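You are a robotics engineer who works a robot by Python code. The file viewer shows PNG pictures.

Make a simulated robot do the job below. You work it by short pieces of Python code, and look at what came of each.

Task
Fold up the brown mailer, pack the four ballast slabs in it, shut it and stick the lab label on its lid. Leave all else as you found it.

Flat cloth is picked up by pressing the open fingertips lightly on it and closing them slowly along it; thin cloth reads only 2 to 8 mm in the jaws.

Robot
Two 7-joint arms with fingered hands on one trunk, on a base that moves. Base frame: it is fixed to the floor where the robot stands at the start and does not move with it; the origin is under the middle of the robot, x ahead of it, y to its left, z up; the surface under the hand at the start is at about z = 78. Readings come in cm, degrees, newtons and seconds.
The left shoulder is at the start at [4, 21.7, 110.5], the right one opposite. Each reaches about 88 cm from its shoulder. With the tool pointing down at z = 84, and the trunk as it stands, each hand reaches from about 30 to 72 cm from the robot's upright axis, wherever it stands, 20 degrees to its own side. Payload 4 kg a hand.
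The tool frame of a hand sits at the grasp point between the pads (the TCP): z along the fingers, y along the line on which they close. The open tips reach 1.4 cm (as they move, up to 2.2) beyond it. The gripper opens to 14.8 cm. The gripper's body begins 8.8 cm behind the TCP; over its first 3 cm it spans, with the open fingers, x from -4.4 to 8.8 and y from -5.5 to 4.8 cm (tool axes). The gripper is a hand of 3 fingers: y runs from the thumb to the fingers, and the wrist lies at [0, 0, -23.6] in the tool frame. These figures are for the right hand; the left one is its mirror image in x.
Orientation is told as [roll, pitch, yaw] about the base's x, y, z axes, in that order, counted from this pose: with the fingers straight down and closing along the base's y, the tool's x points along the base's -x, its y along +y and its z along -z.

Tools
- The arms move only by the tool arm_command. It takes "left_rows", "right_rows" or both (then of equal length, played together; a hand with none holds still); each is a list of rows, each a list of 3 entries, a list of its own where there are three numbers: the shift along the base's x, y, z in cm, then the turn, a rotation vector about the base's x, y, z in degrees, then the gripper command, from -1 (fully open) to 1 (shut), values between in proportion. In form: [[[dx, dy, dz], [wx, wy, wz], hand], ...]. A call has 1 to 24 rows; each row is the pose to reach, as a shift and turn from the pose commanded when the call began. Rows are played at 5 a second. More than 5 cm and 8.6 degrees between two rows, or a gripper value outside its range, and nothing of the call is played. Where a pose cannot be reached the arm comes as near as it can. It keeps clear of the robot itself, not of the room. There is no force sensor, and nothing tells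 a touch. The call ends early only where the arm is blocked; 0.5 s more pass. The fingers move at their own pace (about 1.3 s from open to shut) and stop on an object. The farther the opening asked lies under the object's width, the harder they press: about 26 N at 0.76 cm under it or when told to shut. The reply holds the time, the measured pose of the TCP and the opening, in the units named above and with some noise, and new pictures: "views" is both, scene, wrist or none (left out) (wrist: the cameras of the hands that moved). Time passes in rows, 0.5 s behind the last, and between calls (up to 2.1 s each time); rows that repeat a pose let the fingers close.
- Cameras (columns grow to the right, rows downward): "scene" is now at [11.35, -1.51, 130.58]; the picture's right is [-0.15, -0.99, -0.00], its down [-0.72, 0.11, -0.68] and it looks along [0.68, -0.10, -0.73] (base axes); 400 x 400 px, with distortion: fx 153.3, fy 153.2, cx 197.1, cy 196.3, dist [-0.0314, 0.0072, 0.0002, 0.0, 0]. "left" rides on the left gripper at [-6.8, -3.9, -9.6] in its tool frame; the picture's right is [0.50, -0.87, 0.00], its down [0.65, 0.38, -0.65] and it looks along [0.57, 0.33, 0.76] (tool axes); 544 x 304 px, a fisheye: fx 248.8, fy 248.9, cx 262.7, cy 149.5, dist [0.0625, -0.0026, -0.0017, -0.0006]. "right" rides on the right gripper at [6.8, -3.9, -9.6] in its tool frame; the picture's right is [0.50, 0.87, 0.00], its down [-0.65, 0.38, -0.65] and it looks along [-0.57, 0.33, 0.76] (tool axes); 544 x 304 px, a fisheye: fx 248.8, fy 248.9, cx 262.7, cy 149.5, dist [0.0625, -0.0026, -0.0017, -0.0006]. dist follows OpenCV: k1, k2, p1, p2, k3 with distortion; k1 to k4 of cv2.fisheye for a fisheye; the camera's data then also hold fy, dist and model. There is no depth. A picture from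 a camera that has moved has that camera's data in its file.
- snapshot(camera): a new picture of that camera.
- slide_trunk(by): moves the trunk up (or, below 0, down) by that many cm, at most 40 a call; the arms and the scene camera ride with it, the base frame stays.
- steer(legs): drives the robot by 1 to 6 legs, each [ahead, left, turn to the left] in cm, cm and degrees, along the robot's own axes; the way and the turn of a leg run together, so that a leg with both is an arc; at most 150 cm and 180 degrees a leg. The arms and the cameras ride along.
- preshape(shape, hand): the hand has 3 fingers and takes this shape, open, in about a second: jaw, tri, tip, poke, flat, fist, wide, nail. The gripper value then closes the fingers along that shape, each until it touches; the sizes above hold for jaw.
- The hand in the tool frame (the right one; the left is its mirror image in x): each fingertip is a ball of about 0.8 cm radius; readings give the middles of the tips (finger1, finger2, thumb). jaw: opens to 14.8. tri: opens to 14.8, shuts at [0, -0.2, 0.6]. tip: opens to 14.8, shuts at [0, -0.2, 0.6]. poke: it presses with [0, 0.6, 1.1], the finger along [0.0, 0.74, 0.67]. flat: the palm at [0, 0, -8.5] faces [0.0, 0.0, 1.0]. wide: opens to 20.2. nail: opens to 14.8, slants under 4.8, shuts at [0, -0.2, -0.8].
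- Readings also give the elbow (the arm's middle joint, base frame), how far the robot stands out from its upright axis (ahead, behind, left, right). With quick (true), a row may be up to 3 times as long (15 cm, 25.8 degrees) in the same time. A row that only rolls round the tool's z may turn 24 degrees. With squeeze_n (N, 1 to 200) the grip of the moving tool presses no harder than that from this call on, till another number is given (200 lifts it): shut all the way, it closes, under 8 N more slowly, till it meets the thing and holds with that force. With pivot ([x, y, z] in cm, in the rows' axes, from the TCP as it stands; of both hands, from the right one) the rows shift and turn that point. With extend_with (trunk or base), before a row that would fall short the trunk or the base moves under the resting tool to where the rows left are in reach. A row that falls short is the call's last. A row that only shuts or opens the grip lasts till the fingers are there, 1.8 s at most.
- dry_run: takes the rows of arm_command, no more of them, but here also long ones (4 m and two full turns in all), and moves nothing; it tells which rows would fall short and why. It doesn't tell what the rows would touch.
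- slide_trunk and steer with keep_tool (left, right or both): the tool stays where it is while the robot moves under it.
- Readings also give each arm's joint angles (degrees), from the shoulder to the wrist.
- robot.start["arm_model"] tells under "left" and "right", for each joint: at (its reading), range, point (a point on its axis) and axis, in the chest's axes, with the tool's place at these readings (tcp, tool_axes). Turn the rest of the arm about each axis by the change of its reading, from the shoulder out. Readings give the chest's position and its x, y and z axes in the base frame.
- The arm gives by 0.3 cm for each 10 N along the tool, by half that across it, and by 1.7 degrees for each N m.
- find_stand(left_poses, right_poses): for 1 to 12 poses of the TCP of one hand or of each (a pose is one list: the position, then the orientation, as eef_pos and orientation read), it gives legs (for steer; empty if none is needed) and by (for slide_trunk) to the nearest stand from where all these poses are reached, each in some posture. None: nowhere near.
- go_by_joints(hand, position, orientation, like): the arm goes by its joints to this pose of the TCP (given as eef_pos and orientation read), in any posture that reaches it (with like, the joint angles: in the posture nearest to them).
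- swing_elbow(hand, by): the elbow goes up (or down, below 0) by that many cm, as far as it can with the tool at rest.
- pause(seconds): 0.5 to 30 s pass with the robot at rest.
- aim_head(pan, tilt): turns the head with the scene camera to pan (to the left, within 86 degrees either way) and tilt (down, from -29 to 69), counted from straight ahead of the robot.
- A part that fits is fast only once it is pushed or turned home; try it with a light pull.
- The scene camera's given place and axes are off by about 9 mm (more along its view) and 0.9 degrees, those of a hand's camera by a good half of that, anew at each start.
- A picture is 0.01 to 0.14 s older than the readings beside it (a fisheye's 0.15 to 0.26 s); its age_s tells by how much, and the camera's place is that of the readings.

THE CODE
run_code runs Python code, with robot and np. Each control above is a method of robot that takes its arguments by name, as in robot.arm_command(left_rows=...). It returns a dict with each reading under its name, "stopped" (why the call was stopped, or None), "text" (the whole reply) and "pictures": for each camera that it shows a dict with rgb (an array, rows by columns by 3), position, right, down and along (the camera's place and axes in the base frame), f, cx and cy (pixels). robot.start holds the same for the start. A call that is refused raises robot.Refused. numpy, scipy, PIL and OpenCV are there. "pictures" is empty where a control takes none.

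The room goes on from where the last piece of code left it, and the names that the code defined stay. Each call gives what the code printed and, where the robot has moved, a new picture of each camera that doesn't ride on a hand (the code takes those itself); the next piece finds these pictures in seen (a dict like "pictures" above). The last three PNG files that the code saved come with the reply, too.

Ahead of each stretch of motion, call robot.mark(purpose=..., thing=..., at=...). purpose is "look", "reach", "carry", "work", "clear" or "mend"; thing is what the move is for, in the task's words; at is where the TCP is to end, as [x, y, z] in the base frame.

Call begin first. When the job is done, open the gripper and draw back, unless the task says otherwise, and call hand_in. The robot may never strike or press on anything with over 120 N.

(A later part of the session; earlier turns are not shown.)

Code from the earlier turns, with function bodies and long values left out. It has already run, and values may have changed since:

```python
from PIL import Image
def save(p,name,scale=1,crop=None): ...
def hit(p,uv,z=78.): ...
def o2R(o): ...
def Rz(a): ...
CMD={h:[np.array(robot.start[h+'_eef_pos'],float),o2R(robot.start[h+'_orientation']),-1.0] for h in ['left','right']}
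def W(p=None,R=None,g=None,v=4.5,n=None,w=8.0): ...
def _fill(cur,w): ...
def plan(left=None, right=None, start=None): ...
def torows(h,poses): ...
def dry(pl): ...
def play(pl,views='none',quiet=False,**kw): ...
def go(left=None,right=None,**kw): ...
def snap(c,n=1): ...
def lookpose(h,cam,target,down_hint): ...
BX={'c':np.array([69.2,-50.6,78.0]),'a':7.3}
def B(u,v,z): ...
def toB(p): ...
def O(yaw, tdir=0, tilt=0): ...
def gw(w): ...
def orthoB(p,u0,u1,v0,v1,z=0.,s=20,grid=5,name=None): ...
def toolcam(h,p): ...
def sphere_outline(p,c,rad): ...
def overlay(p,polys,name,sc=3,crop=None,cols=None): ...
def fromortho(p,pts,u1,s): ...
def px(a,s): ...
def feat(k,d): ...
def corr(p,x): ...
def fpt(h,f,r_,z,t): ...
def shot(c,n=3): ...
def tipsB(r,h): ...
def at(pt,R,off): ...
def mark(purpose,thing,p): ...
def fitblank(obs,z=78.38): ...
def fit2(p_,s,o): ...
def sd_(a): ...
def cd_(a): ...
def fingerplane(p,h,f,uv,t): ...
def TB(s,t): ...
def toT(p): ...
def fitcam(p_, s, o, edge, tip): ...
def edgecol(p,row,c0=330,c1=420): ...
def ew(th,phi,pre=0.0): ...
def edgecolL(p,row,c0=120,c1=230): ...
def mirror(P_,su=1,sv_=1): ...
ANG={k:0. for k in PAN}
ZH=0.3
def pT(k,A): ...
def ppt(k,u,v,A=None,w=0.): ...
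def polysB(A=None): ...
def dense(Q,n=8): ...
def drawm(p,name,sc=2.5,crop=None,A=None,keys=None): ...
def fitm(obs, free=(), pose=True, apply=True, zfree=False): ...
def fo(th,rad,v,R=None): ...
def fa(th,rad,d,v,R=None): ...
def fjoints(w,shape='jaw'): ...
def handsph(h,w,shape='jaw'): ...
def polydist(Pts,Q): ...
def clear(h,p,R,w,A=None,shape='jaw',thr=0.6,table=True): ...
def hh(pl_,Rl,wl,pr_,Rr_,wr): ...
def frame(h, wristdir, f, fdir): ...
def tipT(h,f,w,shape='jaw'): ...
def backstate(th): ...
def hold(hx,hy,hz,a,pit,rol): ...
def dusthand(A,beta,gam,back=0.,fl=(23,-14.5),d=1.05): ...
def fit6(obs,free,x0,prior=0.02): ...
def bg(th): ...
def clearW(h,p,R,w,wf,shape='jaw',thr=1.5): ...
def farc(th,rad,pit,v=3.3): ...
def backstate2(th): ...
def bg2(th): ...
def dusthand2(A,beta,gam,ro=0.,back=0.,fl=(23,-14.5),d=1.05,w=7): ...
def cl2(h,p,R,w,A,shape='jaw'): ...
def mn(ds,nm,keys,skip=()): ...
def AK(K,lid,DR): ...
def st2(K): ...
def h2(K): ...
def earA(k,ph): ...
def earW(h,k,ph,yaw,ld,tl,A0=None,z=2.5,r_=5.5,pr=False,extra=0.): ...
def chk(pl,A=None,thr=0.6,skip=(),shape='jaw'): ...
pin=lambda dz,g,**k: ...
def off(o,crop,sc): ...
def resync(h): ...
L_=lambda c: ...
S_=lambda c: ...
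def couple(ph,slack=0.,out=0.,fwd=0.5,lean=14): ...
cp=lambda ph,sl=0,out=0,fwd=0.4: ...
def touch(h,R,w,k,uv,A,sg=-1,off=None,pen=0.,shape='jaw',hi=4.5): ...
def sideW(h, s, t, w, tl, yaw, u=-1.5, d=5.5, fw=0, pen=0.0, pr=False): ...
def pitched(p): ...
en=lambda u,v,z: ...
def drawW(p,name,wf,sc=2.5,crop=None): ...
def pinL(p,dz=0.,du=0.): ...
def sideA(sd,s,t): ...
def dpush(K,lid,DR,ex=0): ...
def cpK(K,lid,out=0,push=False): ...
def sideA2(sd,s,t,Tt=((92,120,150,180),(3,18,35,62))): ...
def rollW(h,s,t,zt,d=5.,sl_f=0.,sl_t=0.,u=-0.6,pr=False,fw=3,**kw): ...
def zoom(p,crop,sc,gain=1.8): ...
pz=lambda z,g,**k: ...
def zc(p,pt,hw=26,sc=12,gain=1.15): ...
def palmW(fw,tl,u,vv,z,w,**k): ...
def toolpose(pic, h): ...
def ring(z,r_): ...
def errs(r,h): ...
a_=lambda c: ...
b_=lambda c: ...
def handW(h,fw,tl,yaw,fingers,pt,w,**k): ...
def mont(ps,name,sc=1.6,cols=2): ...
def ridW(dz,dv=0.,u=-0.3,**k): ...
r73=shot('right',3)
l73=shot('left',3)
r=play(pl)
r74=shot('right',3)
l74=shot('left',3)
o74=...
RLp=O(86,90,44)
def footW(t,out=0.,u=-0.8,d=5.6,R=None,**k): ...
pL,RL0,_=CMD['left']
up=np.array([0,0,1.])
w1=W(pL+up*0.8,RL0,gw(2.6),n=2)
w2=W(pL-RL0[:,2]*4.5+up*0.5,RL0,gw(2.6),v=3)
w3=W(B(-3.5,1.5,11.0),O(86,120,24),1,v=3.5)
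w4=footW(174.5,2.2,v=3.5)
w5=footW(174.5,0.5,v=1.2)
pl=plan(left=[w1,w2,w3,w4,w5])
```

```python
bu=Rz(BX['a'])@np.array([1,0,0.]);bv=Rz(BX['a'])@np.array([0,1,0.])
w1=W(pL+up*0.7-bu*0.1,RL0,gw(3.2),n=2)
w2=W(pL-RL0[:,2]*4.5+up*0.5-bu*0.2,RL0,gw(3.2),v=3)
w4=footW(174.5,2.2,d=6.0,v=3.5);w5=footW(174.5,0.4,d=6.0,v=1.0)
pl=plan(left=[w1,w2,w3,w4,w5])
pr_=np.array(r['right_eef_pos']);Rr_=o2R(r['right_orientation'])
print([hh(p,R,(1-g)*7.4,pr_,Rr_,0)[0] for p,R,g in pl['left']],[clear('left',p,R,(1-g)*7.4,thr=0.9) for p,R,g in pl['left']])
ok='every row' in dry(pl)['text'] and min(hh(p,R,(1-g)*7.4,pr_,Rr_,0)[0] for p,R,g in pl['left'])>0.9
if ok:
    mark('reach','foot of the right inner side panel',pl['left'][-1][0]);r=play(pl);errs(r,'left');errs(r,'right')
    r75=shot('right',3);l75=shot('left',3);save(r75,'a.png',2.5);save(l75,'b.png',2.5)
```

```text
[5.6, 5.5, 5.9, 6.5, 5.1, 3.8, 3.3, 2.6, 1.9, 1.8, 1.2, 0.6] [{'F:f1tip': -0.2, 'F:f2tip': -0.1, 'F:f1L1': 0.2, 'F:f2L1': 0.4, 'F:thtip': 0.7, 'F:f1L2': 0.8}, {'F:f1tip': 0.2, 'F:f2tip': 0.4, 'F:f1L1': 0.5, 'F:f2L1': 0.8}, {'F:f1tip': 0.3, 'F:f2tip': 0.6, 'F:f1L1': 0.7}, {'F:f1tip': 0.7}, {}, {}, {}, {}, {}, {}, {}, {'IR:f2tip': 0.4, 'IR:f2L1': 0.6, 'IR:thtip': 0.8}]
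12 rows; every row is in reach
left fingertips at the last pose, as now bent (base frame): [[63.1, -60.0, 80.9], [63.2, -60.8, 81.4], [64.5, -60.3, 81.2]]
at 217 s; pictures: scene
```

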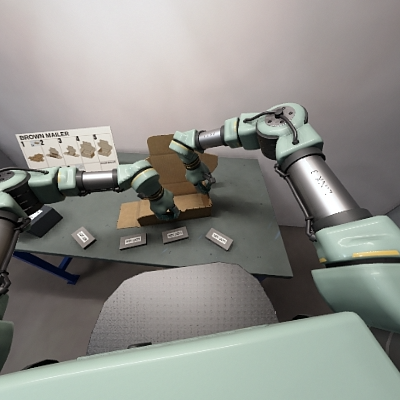

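```python
for yaw,tl in ((86,50),(90,52),(100,50),(70,50)):
    R_=O(yaw,90,tl);w5=footW(174.5,-1.2,d=6.3,R=R_);print(yaw,tl,np.round(toB(w5['p']),1),hh(w5['p'],R_,0,pr_,Rr_,0),clear('left',w5['p'],R_,0,thr=1.6))
RLp=O(92,90,50)
w4=footW(174.5,2.2,d=6.3,v=3.5);w5=footW(174.5,0.4,d=6.3,v=1.0)
pl=plan(left=[w1,w2,w3,w4,w5])
print([hh(p,R,(1-g)*7.4,pr_,Rr_,0)[0] for p,R,g in pl['left']],[clear('left',p,R,(1-g)*7.4,thr=0.9) for p,R,g in pl['left'][4:]]);d=dry(pl)
```

```text
86 50 [ -0.8 -10.1   3.1] (0.3, 'f2L3', 'f1L1') {'IR:f2L1': -0.9, 'IR:thtip': -0.8, 'IR:f2tip': -0.6, 'IR:f1tip': -0.4, 'FER:f2tip': -0.3, 'IR:thL1': -0.2, 'FER:f2L1': -0.2}
90 52 [ -0.8 -10.1   3.1] (0.2, 'f2L3', 'f1L1') {'IR:f2L1': -0.9, 'IR:thtip': -0.8, 'IR:f2tip': -0.6, 'IR:f1tip': -0.5, 'FER:f2tip': -0.3, 'FER:f2L1': -0.2, 'IR:thL1': -0.1}
100 50 [ -0.8 -10.    3.1] (-0.3, 'f2L3', 'f1L1') {'IR:f2L1': -0.9, 'IR:thtip': -0.7, 'IR:f2tip': -0.6, 'IR:f1tip': -0.4, 'FER:f2tip': -0.3, 'FER:f2L1': -0.3, 'IR:f2L2': -0.3}
70 50 [ -0.8 -10.2   3.1] (1.2, 'f2L3', 'f1L2') {'IR:f2L1': -0.8, 'IR:thtip': -0.8, 'IR:f2tip': -0.6, 'IR:thL1': -0.5, 'IR:f1tip': -0.5, 'FER:f2tip': -0.3, 'FER:f2L1': -0.1}
[5.6, 5.5, 5.9, 6.5, 5.1, 3.8, 3.7, 3.1, 2.4, 2.2, 2.2, 1.6, 1.0] [{}, {}, {}, {}, {}, {}, {}, {}, {'IR:f2tip': 0.4, 'IR:f2L1': 0.7, 'IR:thtip': 0.8}]
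13 rows; every row is in reach
left fingertips at the last pose, as now bent (base frame): [[63.1, -60.1, 80.6], [63.2, -60.8, 81.2], [64.4, -60.3, 80.8]]
at 217 s; pictures: scene
```

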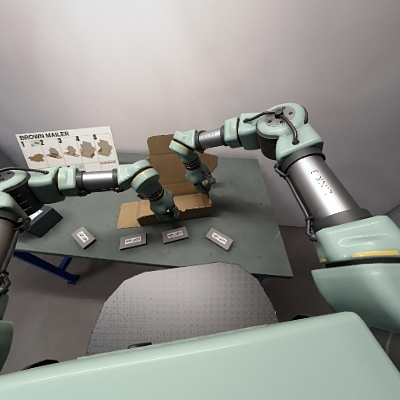

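```python
for yaw,tl,u in ((65,50,-2),(70,50,-1.6),(72,52,-1.5),(62,48,-2.3)):
    R_=O(yaw,90,tl);w5=footW(174.5,-1.2,d=6.3,R=R_,u=u);ds,nn=cl2('left',w5['p'],R_,0,ANG);print(yaw,tl,np.round(toB(w5['p']),1),hh(w5['p'],R_,0,pr_,Rr_,0),mn(ds,nn,['K','lid']),mn(ds,nn,['F']),mn(ds,nn,['base']))
```

```text
65 50 [ -2.  -10.2   3.1] (1.8, 'thL3', 'f2L1') (1.3, 'K:cam') (1.8, 'F:f2L2') (0.6, 'base:f1L1')
70 50 [ -1.6 -10.2   3.1] (1.6, 'f2L3', 'f1L2') (1.3, 'K:cam') (2.4, 'F:f2L2') (0.7, 'base:f1L1')
72 52 [ -1.5 -10.2   3.1] (1.6, 'f2L3', 'f1L2') (1.3, 'K:cam') (2.6, 'F:f2L2') (0.6, 'base:f1L1')
62 48 [ -2.3 -10.2   3.1] (1.4, 'thL3', 'f2L1') (1.4, 'K:cam') (1.4, 'F:f2L2') (0.7, 'base:f1L1')
at 217 s; pictures: none, as the robot has not moved
```

```python
RLp=O(70,90,50)
w3=W(B(-3.6,1.5,11.0),O(78,115,25),1,v=3.5)
w4=footW(174.5,2.2,d=6.3,u=-1.8,v=3.5);w5=footW(174.5,0.3,d=6.3,u=-1.8,v=1.0)
pl=plan(left=[w1,w2,w3,w4,w5])
hs=[hh(p,R,(1-g)*7.4,pr_,Rr_,0)[0] for p,R,g in pl['left']];cs=[clear('left',p,R,(1-g)*7.4,thr=0.6) for p,R,g in pl['left'][4:-1]];print(hs,cs)
if 'every row' in dry(pl)['text'] and min(hs)>1.2 and not any(cs):
    mark('reach','foot of the right inner side panel',pl['left'][-1][0]);r=play(pl);errs(r,'left');errs(r,'right')
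    r75=shot('right',3);l75=shot('left',3);save(r75,'a.png',2.5);save(l75,'b.png',2.5)
```

```text
[5.6, 5.5, 5.9, 6.5, 5.3, 4.2, 4.4, 3.7, 3.4, 3.7, 3.1, 2.5] [{}, {}, {}, {}, {}, {}, {}]
12 rows; every row is in reach
left fingertips at the last pose, as now bent (base frame): [[62.3, -60.3, 80.4], [62.1, -61.0, 81.0], [63.5, -60.8, 81.1]]
t 219.7 stopped None
  left [ 62.   -59.07  82.7 ] [-16.7, 46.0, 73.3] w 0.0 err [-0.61  1.28  1.58] 3.8 ('J', [68.8, 19.4, -81.2, 76.6, -91.8, 57.3, 12.1], 'elb', [40.65, -22.29, 100.94])
  right [ 65.12 -63.32  87.76] [-21.8, -2.9, 8.2] w 0.02 err [ 0.61 -0.35  1.93] 2.0 ('J', [102.8, 7.8, -122.3, 73.8, -112.1, 98.8, 119.2], 'elb', [49.02, -76.87, 120.02])
err box [-0.4   1.36  1.58] rot [ 1.8  3.3 -0.2]
err box [ 0.55 -0.44  1.93] rot [-1.8  0.1 -0.9]
at 222 s; pictures: scene, a.png, b.png
```

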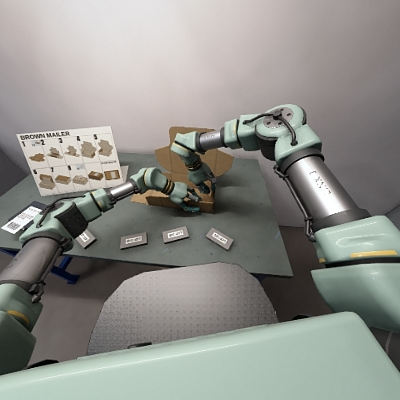

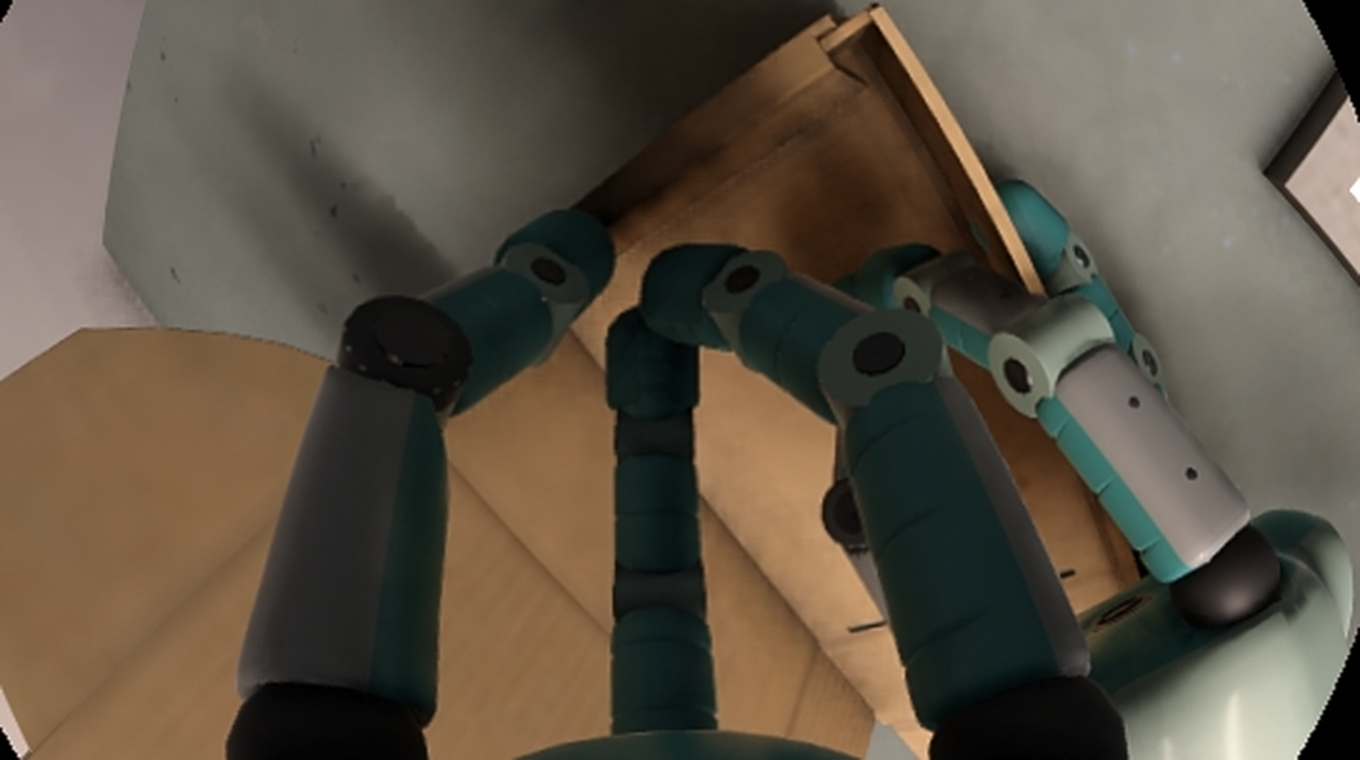

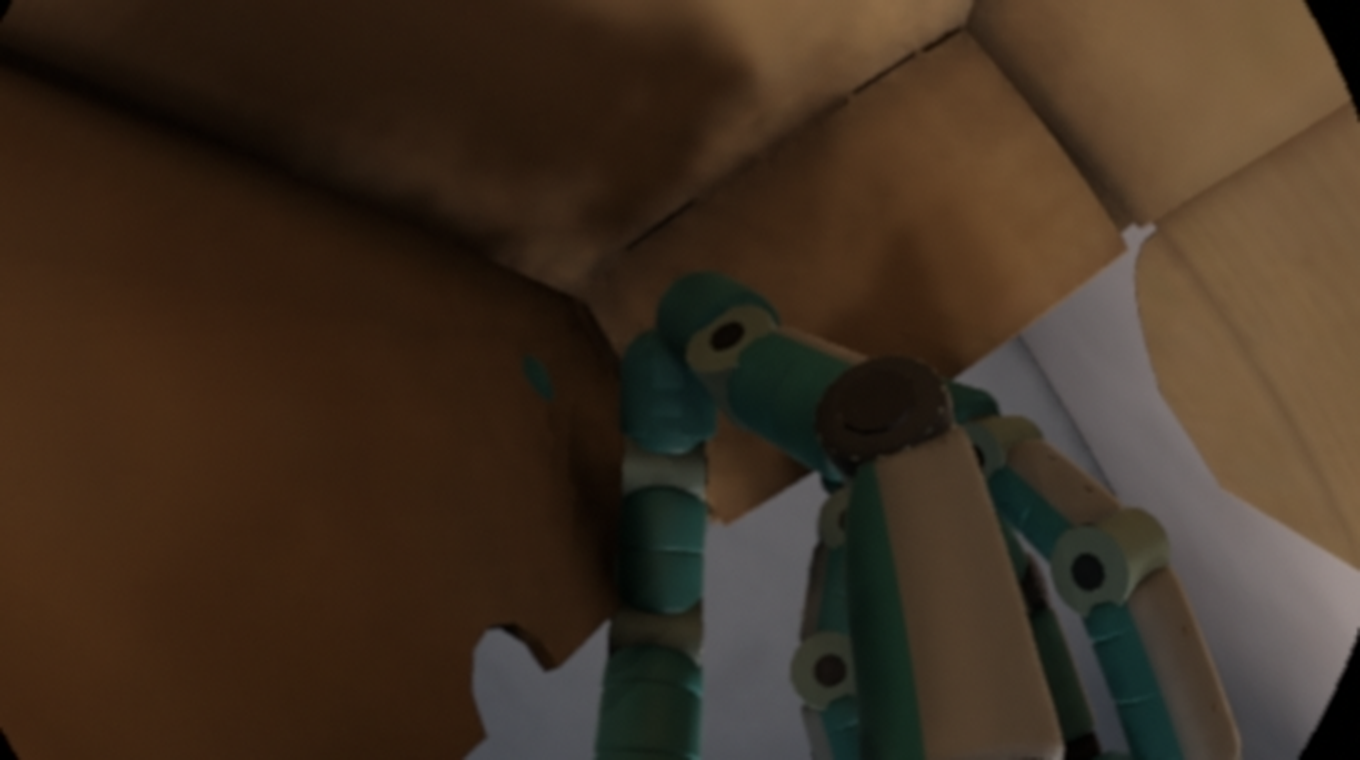

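```python
BX0=dict(BX);ANG0=dict(ANG)
print(r['text'][:900])
o75=[(r75,2.5,[('SR',-7.8,-20.1,(828,17)),('F',-15.97,-11.55,(874,7)),('IR',-7.2,-20.7,(830,60)),('base',5.64,11.18,(849,629)),('base',-5.64,11.18,(1073,572)),('IR',-7.13,-28.9,(868,88))]),
(l75,2.5,[('IR',7.13,-28.9,(963,29)),('IR',7.2,-20.7,(1127,245)),('IR',-7.2,-20.7,(724,524)),('K',16.1,-11.55,(1132,226)),('F',-15.97,-1.1,(552,668)),('F',-15.97,1.1,(485,737))])]
q,wf=fit6(o75,['SR','TR','IR','F','K'],[66,-52,78,-12,0,0])
drawW(r75,'a.png',wf);drawW(l75,'b.png',wf)
```

```text
time_s: 219.7
left_eef_pos: [62.0, -59.07, 82.7]
left_orientation: [-16.7, 46.0, 73.3]
left_grip_width: 0.0
left_shape: jaw
left_fingertips: [[-0.37, 2.98, 0.54], [0.32, -0.55, 0.42], [0.06, -1.23, 0.88]]
left_joint angles: [68.8, 19.4, -81.2, 76.6, -91.8, 57.3, 12.1]
left_elbow: [40.65, -22.29, 100.94]
right_eef_pos: [65.12, -63.32, 87.76]
right_orientation: [-21.8, -2.9, 8.2]
right_grip_width: 0.02
right_shape: jaw
right_fingertips: [[0.55, -0.12, 0.58], [-0.6, 0.0, 0.78], [0.0, -2.19, 1.22]]
right_joint angles: [102.8, 7.8, -122.3, 73.8, -112.1, 98.8, 119.2]
right_elbow: [49.02, -76.87, 120.02]
left joints allow a turn about the tool's z of: [180.0, -160.0]
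trunk travel left (down, up): [-30.4, 20.2]
robot x, y, heading: [6.85, -57.04, 5.6]
stands out: [62.8, 27.6, 38.6, 31.5]
chest position: [6.4, -56.48, 113.37]
chest axes: [[0.9951, 0.0986, 0.0028], [-0.0986, 0.9951, -0.0035], [-0.
[ 68.77 -55.    77.93 -12.12   0.05  -0.9 ] {'SR': 90.2, 'TR': 60.9, 'IR': 111.4, 'F': 85.0, 'K': 85.6} [ 2.3  0.3 -2.3 -0.2 -3.7  0.3 -0.8  0.  -0.3 -0.   1.7 -1.7 -0.3 -1.4 -3.3  2.5  0.8 -1.6  0.6  0.6  0.4 -0.3 -1.6  0.8  0.  -0.2  0.2 -0.  -0. ]
at 222 s; pictures: a.png, b.png
```

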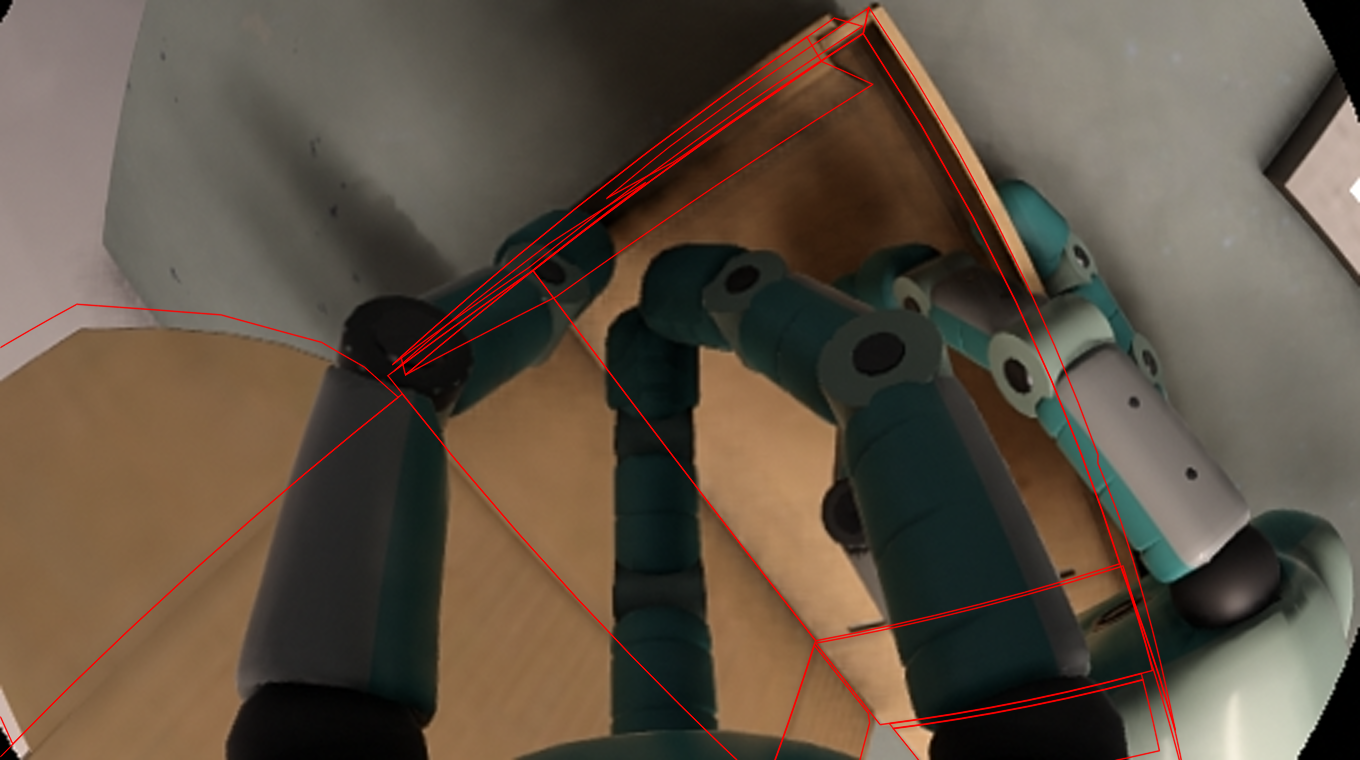

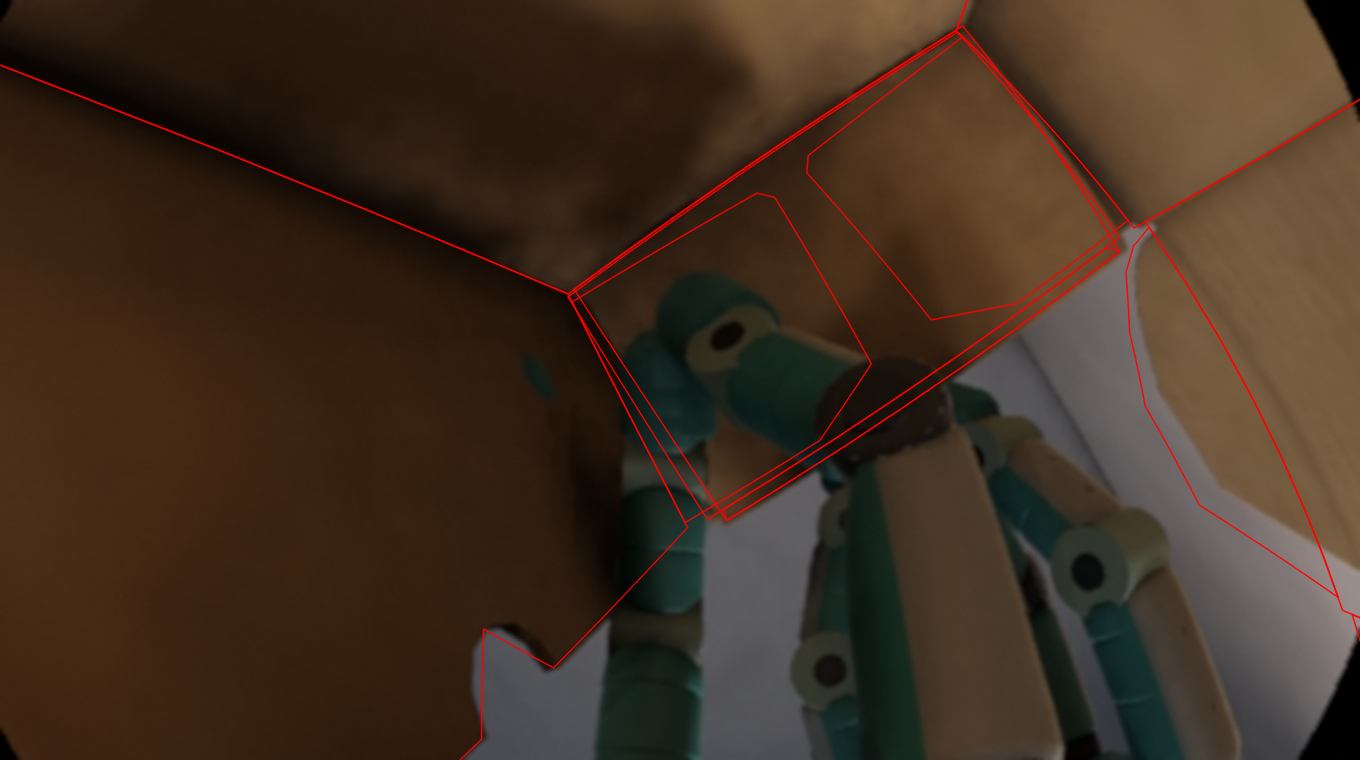

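```python
BX['c']=np.array([68.77,-55.0,78.]);BX['a']=-12.12;ANG.update(SR=90,TR=63,IR=109,F=85,K=85.6)
bu=Rz(BX['a'])@np.array([1,0,0.]);bv=Rz(BX['a'])@np.array([0,1,0.])
pa=np.array(r['left_eef_pos']);Ra=o2R(r['left_orientation']);pr_=np.array(r['right_eef_pos']);Rr_=o2R(r['right_orientation'])
print(np.round(toB(pa),1),np.round(tipsB(r,'left'),1),np.round(tipsB(r,'right'),1),toB(l75['position']))
def sideF(h,p,R,w):
    Rp,tp=pT('F',ANG);o={}
    for nm,c,rad in handsph(h,w):
        x=Rp.T@(toB(p+R@c)-tp)   # blank coordinates: u along the wall, z across (+ inside)
        if x[0]>-15.97-rad and abs(x[1])<18.7+rad: o.setdefault(nm[:2],[]).append(x[2]-ZH)
    return {k:(round(min(v),1),round(max(v),1)) for k,v in o.items()}
for dz,du,dv,w in ((0,0,0,0),(0.8,-0.5,0,3),(2,-0.5,0.5,5),(3.5,-0.5,1.5,6),(5,-0.5,2.5,6),(7,-0.5,4,6),(9,-0.5,5,6),(10,-0.5,5,4)):
    p=pa+up*dz+bu*du+bv*dv;print(dz,w,sideF('left',p,Ra,w),hh(p,Ra,w,pr_,Rr_,0))
```

```text
[-5.8 -5.4  4.7] [[-8.5 -5.9  3.5]
 [-5.2 -5.8  4.8]
 [-4.4 -5.9  4.4]] [[ -2.2  -9.4   9.2]
 [ -1.1  -9.    9.1]
 [ -0.9 -11.2   9.4]] [-3.3   6.83  7.15]
0 0 {'f1': (np.float64(-1.1), np.float64(2.0)), 'bo': (np.float64(-1.1), np.float64(-1.1)), 'f2': (np.float64(-0.3), np.float64(2.0)), 'th': (np.float64(3.2), np.float64(5.7)), 'ca': (np.float64(4.4), np.float64(4.4))} (2.4, 'f2L2', 'f1L2')
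0.8 3 {'f1': (np.float64(-1.5), np.float64(0.8)), 'bo': (np.float64(-1.5), np.float64(-1.5)), 'f2': (np.float64(-0.6), np.float64(0.9)), 'th': (np.float64(4.3), np.float64(6.2)), 'ca': (np.float64(4.0), np.float64(4.0))} (2.2, 'f2L2', 'f1L2')
2 5 {'f1': (np.float64(-1.6), np.float64(0.4)), 'f2': (np.float64(-0.0), np.float64(0.5)), 'th': (np.float64(5.3), np.float64(6.8)), 'ca': (np.float64(4.1), np.float64(4.1))} (1.7, 'f2L2', 'f1L2')
3.5 6 {'f1': (np.float64(-1.7), np.float64(0.3)), 'th': (np.float64(6.0), np.float64(6.4))} (1.1, 'f2L1', 'f1L2')
5 6 {'f1': (np.float64(-1.6), np.float64(0.5))} (0.7, 'f2tip', 'f1L2')
7 6 {'f1': (np.float64(-0.4), np.float64(0.6))} (1.1, 'f2tip', 'f1L3')
9 6 {} (1.1, 'f2L1', 'body')
10 4 {} (1.0, 'f2L1', 'body')
at 222 s; pictures: none, as the robot has not moved
```

```python
P_=[(1.0,-0.9,0.8,3.5),(2.8,-1.7,2.6,5.5),(6,-2.2,5.5,5.5),(10.5,-2.2,8.5,5.5)]
for dz,du,dv,w in P_:
    p=pa+up*dz+bu*du+bv*dv;print(dz,w,sideF('left',p,Ra,w),hh(p,Ra,w,pr_,Rr_,0))
pl=plan(left=[W(pa+up*dz+bu*du+bv*dv,Ra,gw(w),v=(1.3 if dz<3 else 2.5),w=3) for dz,du,dv,w in P_])
if 'every row' in dry(pl)['text']:
    mark('mend','left hand off the front wall',pl['left'][-1][0]);r=play(pl);errs(r,'left');errs(r,'right');print(np.round(tipsB(r,'right'),2))
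    r76=shot('right',3);l76=shot('left',3);save(r76,'a.png',2.5);save(l76,'b.png',2.5)
```

```text
1.0 3.5 {'f1': (np.float64(-1.9), np.float64(0.3)), 'f2': (np.float64(-0.7), np.float64(0.4)), 'th': (np.float64(4.1), np.float64(6.0)), 'ca': (np.float64(3.6), np.float64(3.6))} (2.6, 'f2L2', 'f1L2')
2.8 5.5 {'f1': (np.float64(-2.8), np.float64(-0.8)), 'f2': (np.float64(-0.8), np.float64(-0.8)), 'th': (np.float64(4.5), np.float64(5.5)), 'ca': (np.float64(3.0), np.float64(3.0))} (2.8, 'f2L1', 'f1L2')
6 5.5 {'f1': (np.float64(-2.7), np.float64(-1.0))} (3.5, 'f2tip', 'f1L3')
10.5 5.5 {} (3.9, 'f2tip', 'body')
11 rows; every row is in reach
left fingertips at the last pose, as now bent (base frame): [[58.9, -50.3, 92.0], [62.1, -50.9, 93.2], [62.9, -51.2, 92.8]]
t 227.6 stopped None
  left [ 61.51 -50.33  93.22] [-16.3, 46.1, 73.4] w 5.39 err [-0.12 -0.03  0.02] 0.3 ('J', [78.0, 32.4, -77.8, 86.4, -86.7, 68.0, 10.3], 'elb', [38.78, -14.76, 107.15])
  right [ 65.05 -63.15  87.79] [-21.6, -2.6, 7.9] w 0.02 err [ 0.54 -0.18  1.96] 2.0 ('J', [103.3, 7.6, -122.1, 74.5, -111.9, 99.4, 119.8], 'elb', [48.96, -76.98, 120.24])
err box [-0.11 -0.06  0.02] rot [-0.1  0.3 -0.2]
err box [ 0.57 -0.06  1.96] rot [-1.6 -0.2 -1.2]
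[[ -2.31  -9.24   9.27]
 [ -1.23  -8.8    9.09]
 [ -1.35 -10.4    9.4 ]]
at 228 s; pictures: scene, a.png, b.png
```

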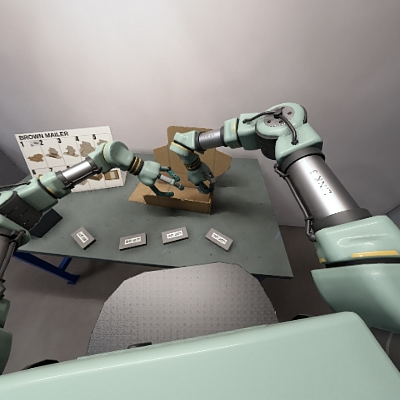

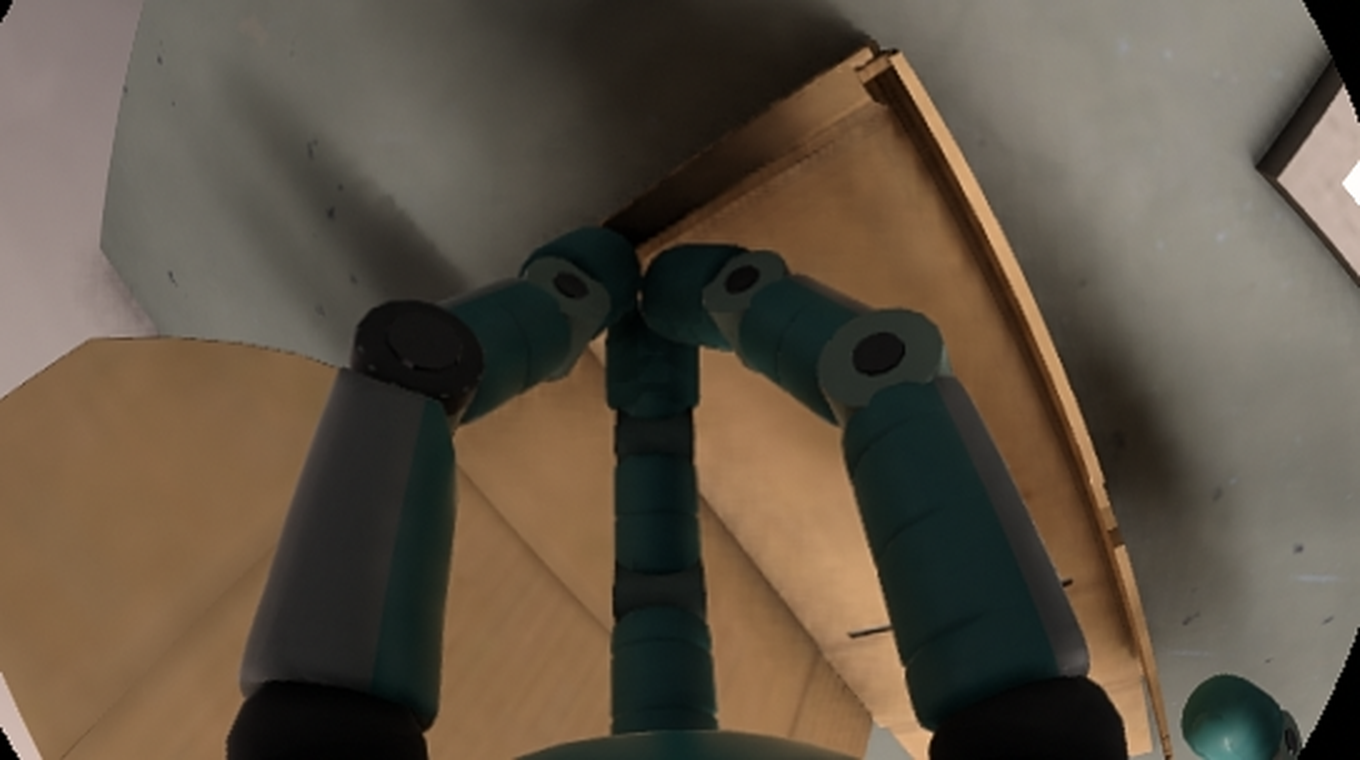

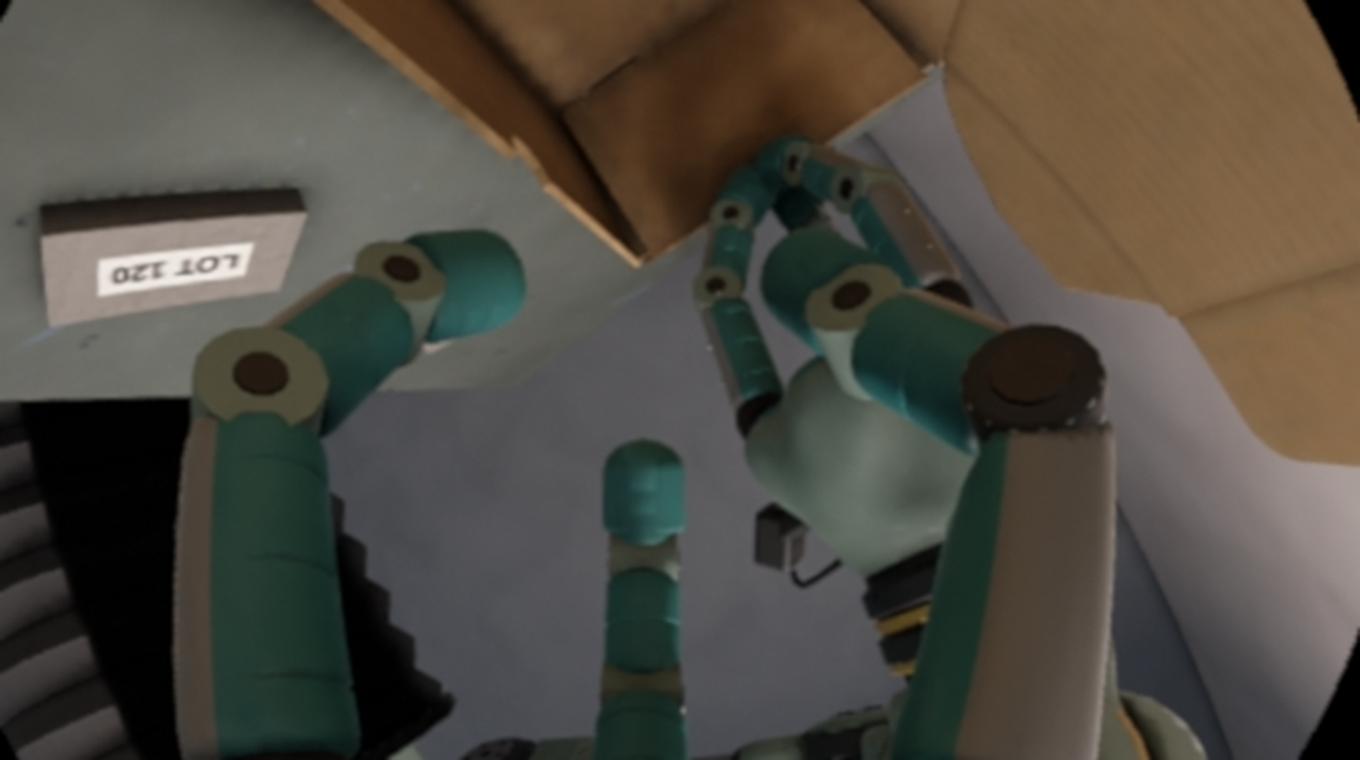

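```python
Image.fromarray(np.hstack([zoom(r76,(280,0,390,110),8,1.3),zoom(l76,(200,0,310,110),8,1.8)])).save('a.png')
Image.fromarray(zoom(l76,(300,0,400,70),10,1.5)).save('b.png')
```

```text
at 228 s; pictures: a.png, b.png
```

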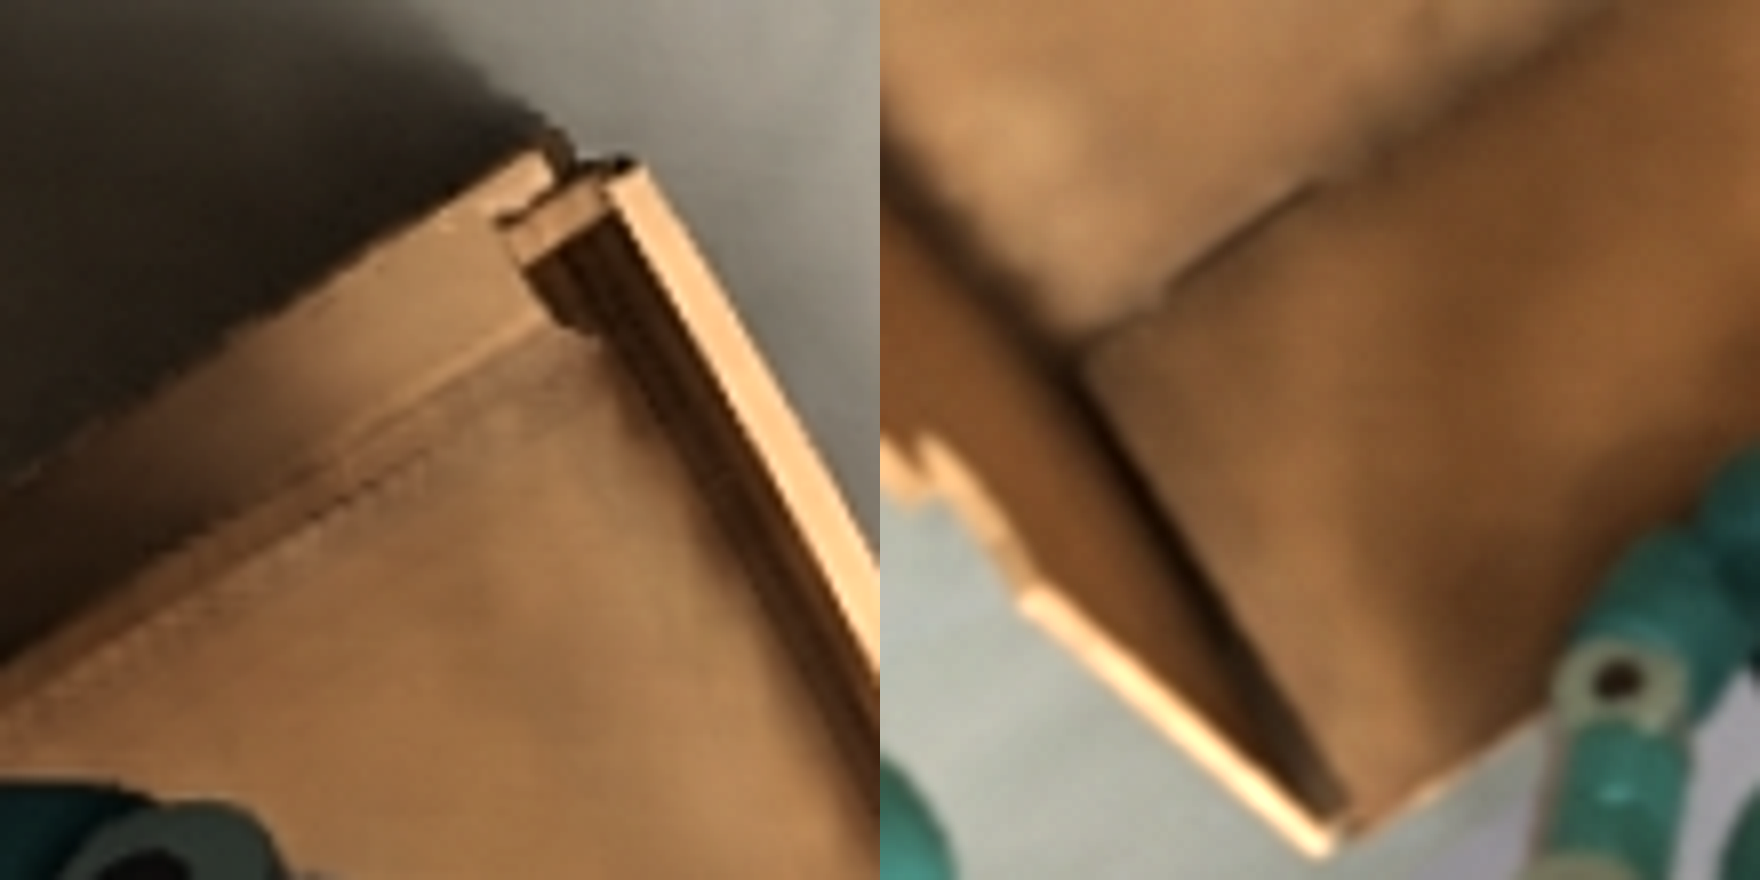

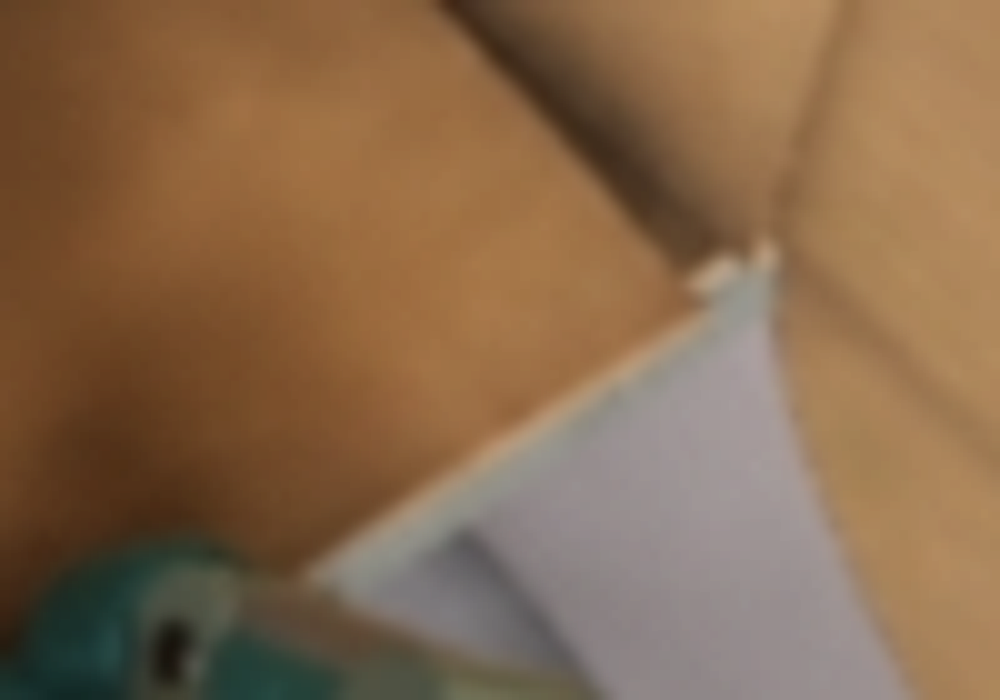

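```python
zp=lambda x,y,cr,s:((cr[0]+x/s)*2.5,(cr[1]+y/s)*2.5)
o76=[(r76,2.5,[('SR',-7.8,-20.1,zp(545,162,(280,0),8)),('F',-15.97,-11.55,zp(622,178,(280,0),8)),('IR',-7.2,-20.7,zp(542,298,(280,0),8)),('base',5.64,11.18,(849,635)),('base',-5.64,11.18,(1072,582)),('IR',-7.13,-28.9,zp(598,330,(280,0),8)),('F',-15.97,-1.1,(1097,480)),('F',-15.97,1.1,(1118,546))]),
(l76,2.5,[('IR',-7.13,-28.9,zp(1085-880,368,(200,0),8)),('IR',7.2,-20.7,zp(708,305,(300,0),10)),('F',-15.97,-11.55,zp(1330-880,850,(200,0),8)),('F',-15.97,-1.1,(547,187)),('F',-15.97,1.1,(510,153))])]
q,wf=fit6(o76,['SR','TR','IR','F'],[68.8,-55,78,-12,0,0])
fitm(o76,['SR','TR','IR','F']);print(np.round(tipsB(r,'right'),2),toB(r76['position']),ppt('IR',0,-28.9),ppt('IR',0,-20.7))
```

```text
[ 68.94 -54.36  78.13 -12.97  -0.61  -0.03] {'SR': 89.7, 'TR': 73.6, 'IR': 99.5, 'F': 87.3} [ 0.7 -0.3 -0.4 -0.9 -3.6  1.   0.2  0.1 -0.1 -1.2  0.3 -0.5  0.8  2.1  0.3  0.3 -0.6 -1.1 -0.1  1.8 -0.3 -0.7 -0.5 -1.8  0.7  0.2 -0.   0.2 -0.2
  0. ]
pose [ 68.91 -54.32] -13.07 {'SR': 89.4, 'TR': 74.7, 'IR': 98.6, 'F': 87.0} dz [-0.02  0.13] res [ 0.  -0.   0.3 -0.3 -4.2  1.2  0.6 -1.2  0.  -1.7  0.9 -0.8  0.6  1.9  0.   0.  -0.6 -0.5 -0.4  1.2 -0.  -0.2 -0.  -1.3  1.2  0.7]
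[[ -2.14  -9.96   9.27]
 [ -1.07  -9.51   9.09]
 [ -1.16 -11.11   9.4 ]] [ -8.31 -11.93  20.49] [  0.   -10.22   0.68] [  0.   -11.27   8.81]
at 228 s; pictures: none, as the robot has not moved
```

```python
bu=Rz(BX['a'])@np.array([1,0,0.]);bv=Rz(BX['a'])@np.array([0,1,0.])
pr_=np.array(r['right_eef_pos']);Rr_=o2R(r['right_orientation']);SHL=np.array([8.5,-35,110.5]);SHR=np.array([12.8,-78,110.5])
res=[]
for yaw in (60,70,80,90,100):
  for ld in (90,98,106):
    for tl in (48,54):
      for u in (-1.5,0,1.5):
        R_=O(yaw,ld,tl);w5=footW(173.3,-1.3,d=6.3,R=R_,u=u);ds,nn=cl2('left',w5['p'],R_,0,ANG)
        a=(hh(w5['p'],R_,0,pr_,Rr_,0)[0],mn(ds,nn,['K','lid'])[0],mn(ds,nn,['F'])[0],mn(ds,nn,['base','SL'])[0]+0.8,round(64.5-np.linalg.norm(w5['p']-23.6*R_[:,2]-SHL),1))
        res.append((min(a),yaw,ld,tl,u,a))
for x in sorted(res,reverse=True)[:8]: print(x)
```

```text
(1.0, 70, 98, 54, -1.5, (1.0, 2.2, 1.6, 1.2000000000000002, np.float64(3.4)))
(0.9, 70, 106, 54, 0, (0.9, 1.9, 1.7, 1.2000000000000002, np.float64(4.5)))
(0.6, 70, 90, 54, -1.5, (0.6, 1.1, 2.5, 1.2000000000000002, np.float64(0.7)))
(0.6, 60, 98, 54, -1.5, (0.6, 1.5, 1.2, 1.2000000000000002, np.float64(3.4)))
(0.4, 80, 98, 54, -1.5, (0.4, 3.1, 1.5, 1.3, np.float64(3.4)))
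(0.4, 70, 106, 54, -1.5, (0.8, 3.4, 0.4, 1.2000000000000002, np.float64(6.0)))
(0.4, 70, 98, 54, 0, (0.4, 0.7, 3.0, 1.2000000000000002, np.float64(1.9)))
(0.4, 60, 106, 54, 0, (0.4, 1.3, 1.3, 1.3, np.float64(4.5)))
at 228 s; pictures: none, as the robot has not moved
```

```python
res=[]
for yaw in (66,72,78):
  for ld in (92,96,100):
    for tl in (54,57):
      for u in (-2.6,-2.,-1.4):
        R_=O(yaw,ld,tl);w5=footW(173.3,-1.3,d=6.3,R=R_,u=u);ds,nn=cl2('left',w5['p'],R_,0,ANG)
        a=(hh(w5['p'],R_,0,pr_,Rr_,0)[0],mn(ds,nn,['K','lid'])[0],mn(ds,nn,['F'])[0],round(mn(ds,nn,['base','SL'])[0]+1.0,1),round(64.5-np.linalg.norm(w5['p']-23.6*R_[:,2]-SHL),1))
        res.append((min(a),yaw,ld,tl,u,a))
for x in sorted(res,reverse=True)[:4]: print(x)
_,yaw,ld,tl,u,_=sorted(res,reverse=True)[0];RLp=O(yaw,ld,tl)
print(np.round(toB(CMD['left'][0]),1))
w3=W(B(u,3.0,14.5),O(yaw+8,ld+4,tl-2),1,v=2.0,n=3)
w3b=W(B(u,0,7),RLp,1,v=3.5)
w4=footW(173.3,2.5,d=6.3,u=u,v=3.5);w5=footW(173.3,0.3,d=6.3,u=u,v=1.2)
pl=plan(left=[w3,w3b,w4,w5])
hs=[hh(p,R,(1-g)*7.4,pr_,Rr_,0)[0] for p,R,g in pl['left']];cs=[clear('left',p,R,(1-g)*7.4,thr=1.2) for p,R,g in pl['left']];print(hs,cs);d=dry(pl)
```

```text
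(1.3, 66, 96, 57, -1.4, (1.4, 1.5, 1.6, 1.3, np.float64(2.4)))
(1.3, 66, 92, 57, -2.0, (1.4, 1.5, 1.6, 1.3, np.float64(1.6)))
(1.2, 72, 96, 57, -2.0, (1.2, 2.6, 1.3, 1.3, np.float64(3.0)))
(1.2, 72, 92, 57, -2.6, (1.2, 2.6, 1.3, 1.3, np.float64(2.2)))
[-8.   2.3 15.2]
[3.7, 3.7, 4.0, 4.6, 4.8, 4.8, 5.2, 4.6, 4.0, 3.7, 3.0, 2.3] [{}, {}, {}, {}, {}, {}, {}, {}, {}, {'base:f1L1': 0.3, 'base:f1L2': 0.3, 'table:f1L1': 0.7, 'table:f1L2': 0.7, 'base:f1tip': 0.8, 'base:f1L3': 1.1}, {'base:f1L1': 0.3, 'base:f1L2': 0.3, 'table:f1L1': 0.7, 'table:f1L2': 0.7, 'base:f1tip': 0.8, 'base:f1L3': 1.1}, {'base:f1L1': 0.3, 'base:f1L2': 0.3, 'IR:f2tip': 0.3, 'IR:thtip': 0.5, 'table:f1L1': 0.7, 'table:f1L2': 0.7, 'IR:f2L1': 0.8}]
12 rows; every row is in reach
left fingertips at the last pose, as now bent (base frame): [[65.7, -61.0, 77.8], [62.4, -63.5, 82.2], [68.5, -64.3, 82.2]]
at 228 s; pictures: scene
```

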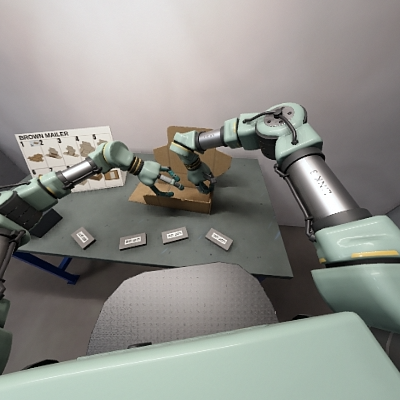

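```python
w4=footW(173.3,2.5,d=6.1,u=u,v=3.0);w5=footW(173.3,0.2,d=6.1,u=u,v=1.0);uF=u
pl=plan(left=[w3,w3b,w4,w5])
mark('reach','foot of the right inner side panel',pl['left'][-1][0]);r=play(pl);errs(r,'left');errs(r,'right');print(np.round(tipsB(r,'left'),2))
r77=shot('right',3);l77=shot('left',3);save(r77,'a.png',2.5);Image.fromarray(zoom(l77,(0,0,544,304),3,1.5)).save('b.png')
```

```text
t 231.4 stopped None
  left [ 65.54 -62.34  81.32] [-37.2, 46.6, 36.5] w 0.0 err [-0.01  0.06  0.08] 0.3 ('J', [68.1, 3.3, -76.7, 38.1, -77.1, 78.8, -49.0], 'elb', [43.14, -32.34, 100.28])
  right [ 65.05 -63.16  87.79] [-21.5, -2.7, 7.8] w 0.02 err [ 0.54 -0.19  1.96] 2.0 ('J', [103.3, 7.6, -122.1, 74.6, -111.9, 99.3, 119.9], 'elb', [48.9, -76.73, 120.27])
err box [-0.02  0.06  0.08] rot [ 0.2  0.2 -0. ]
err box [ 0.57 -0.06  1.96] rot [-1.5 -0.3 -1.3]
[[-1.47 -8.67  2.52]
 [-1.97 -9.33  3.26]
 [-0.98 -9.14  3.22]]
at 231 s; pictures: scene, a.png, b.png
```

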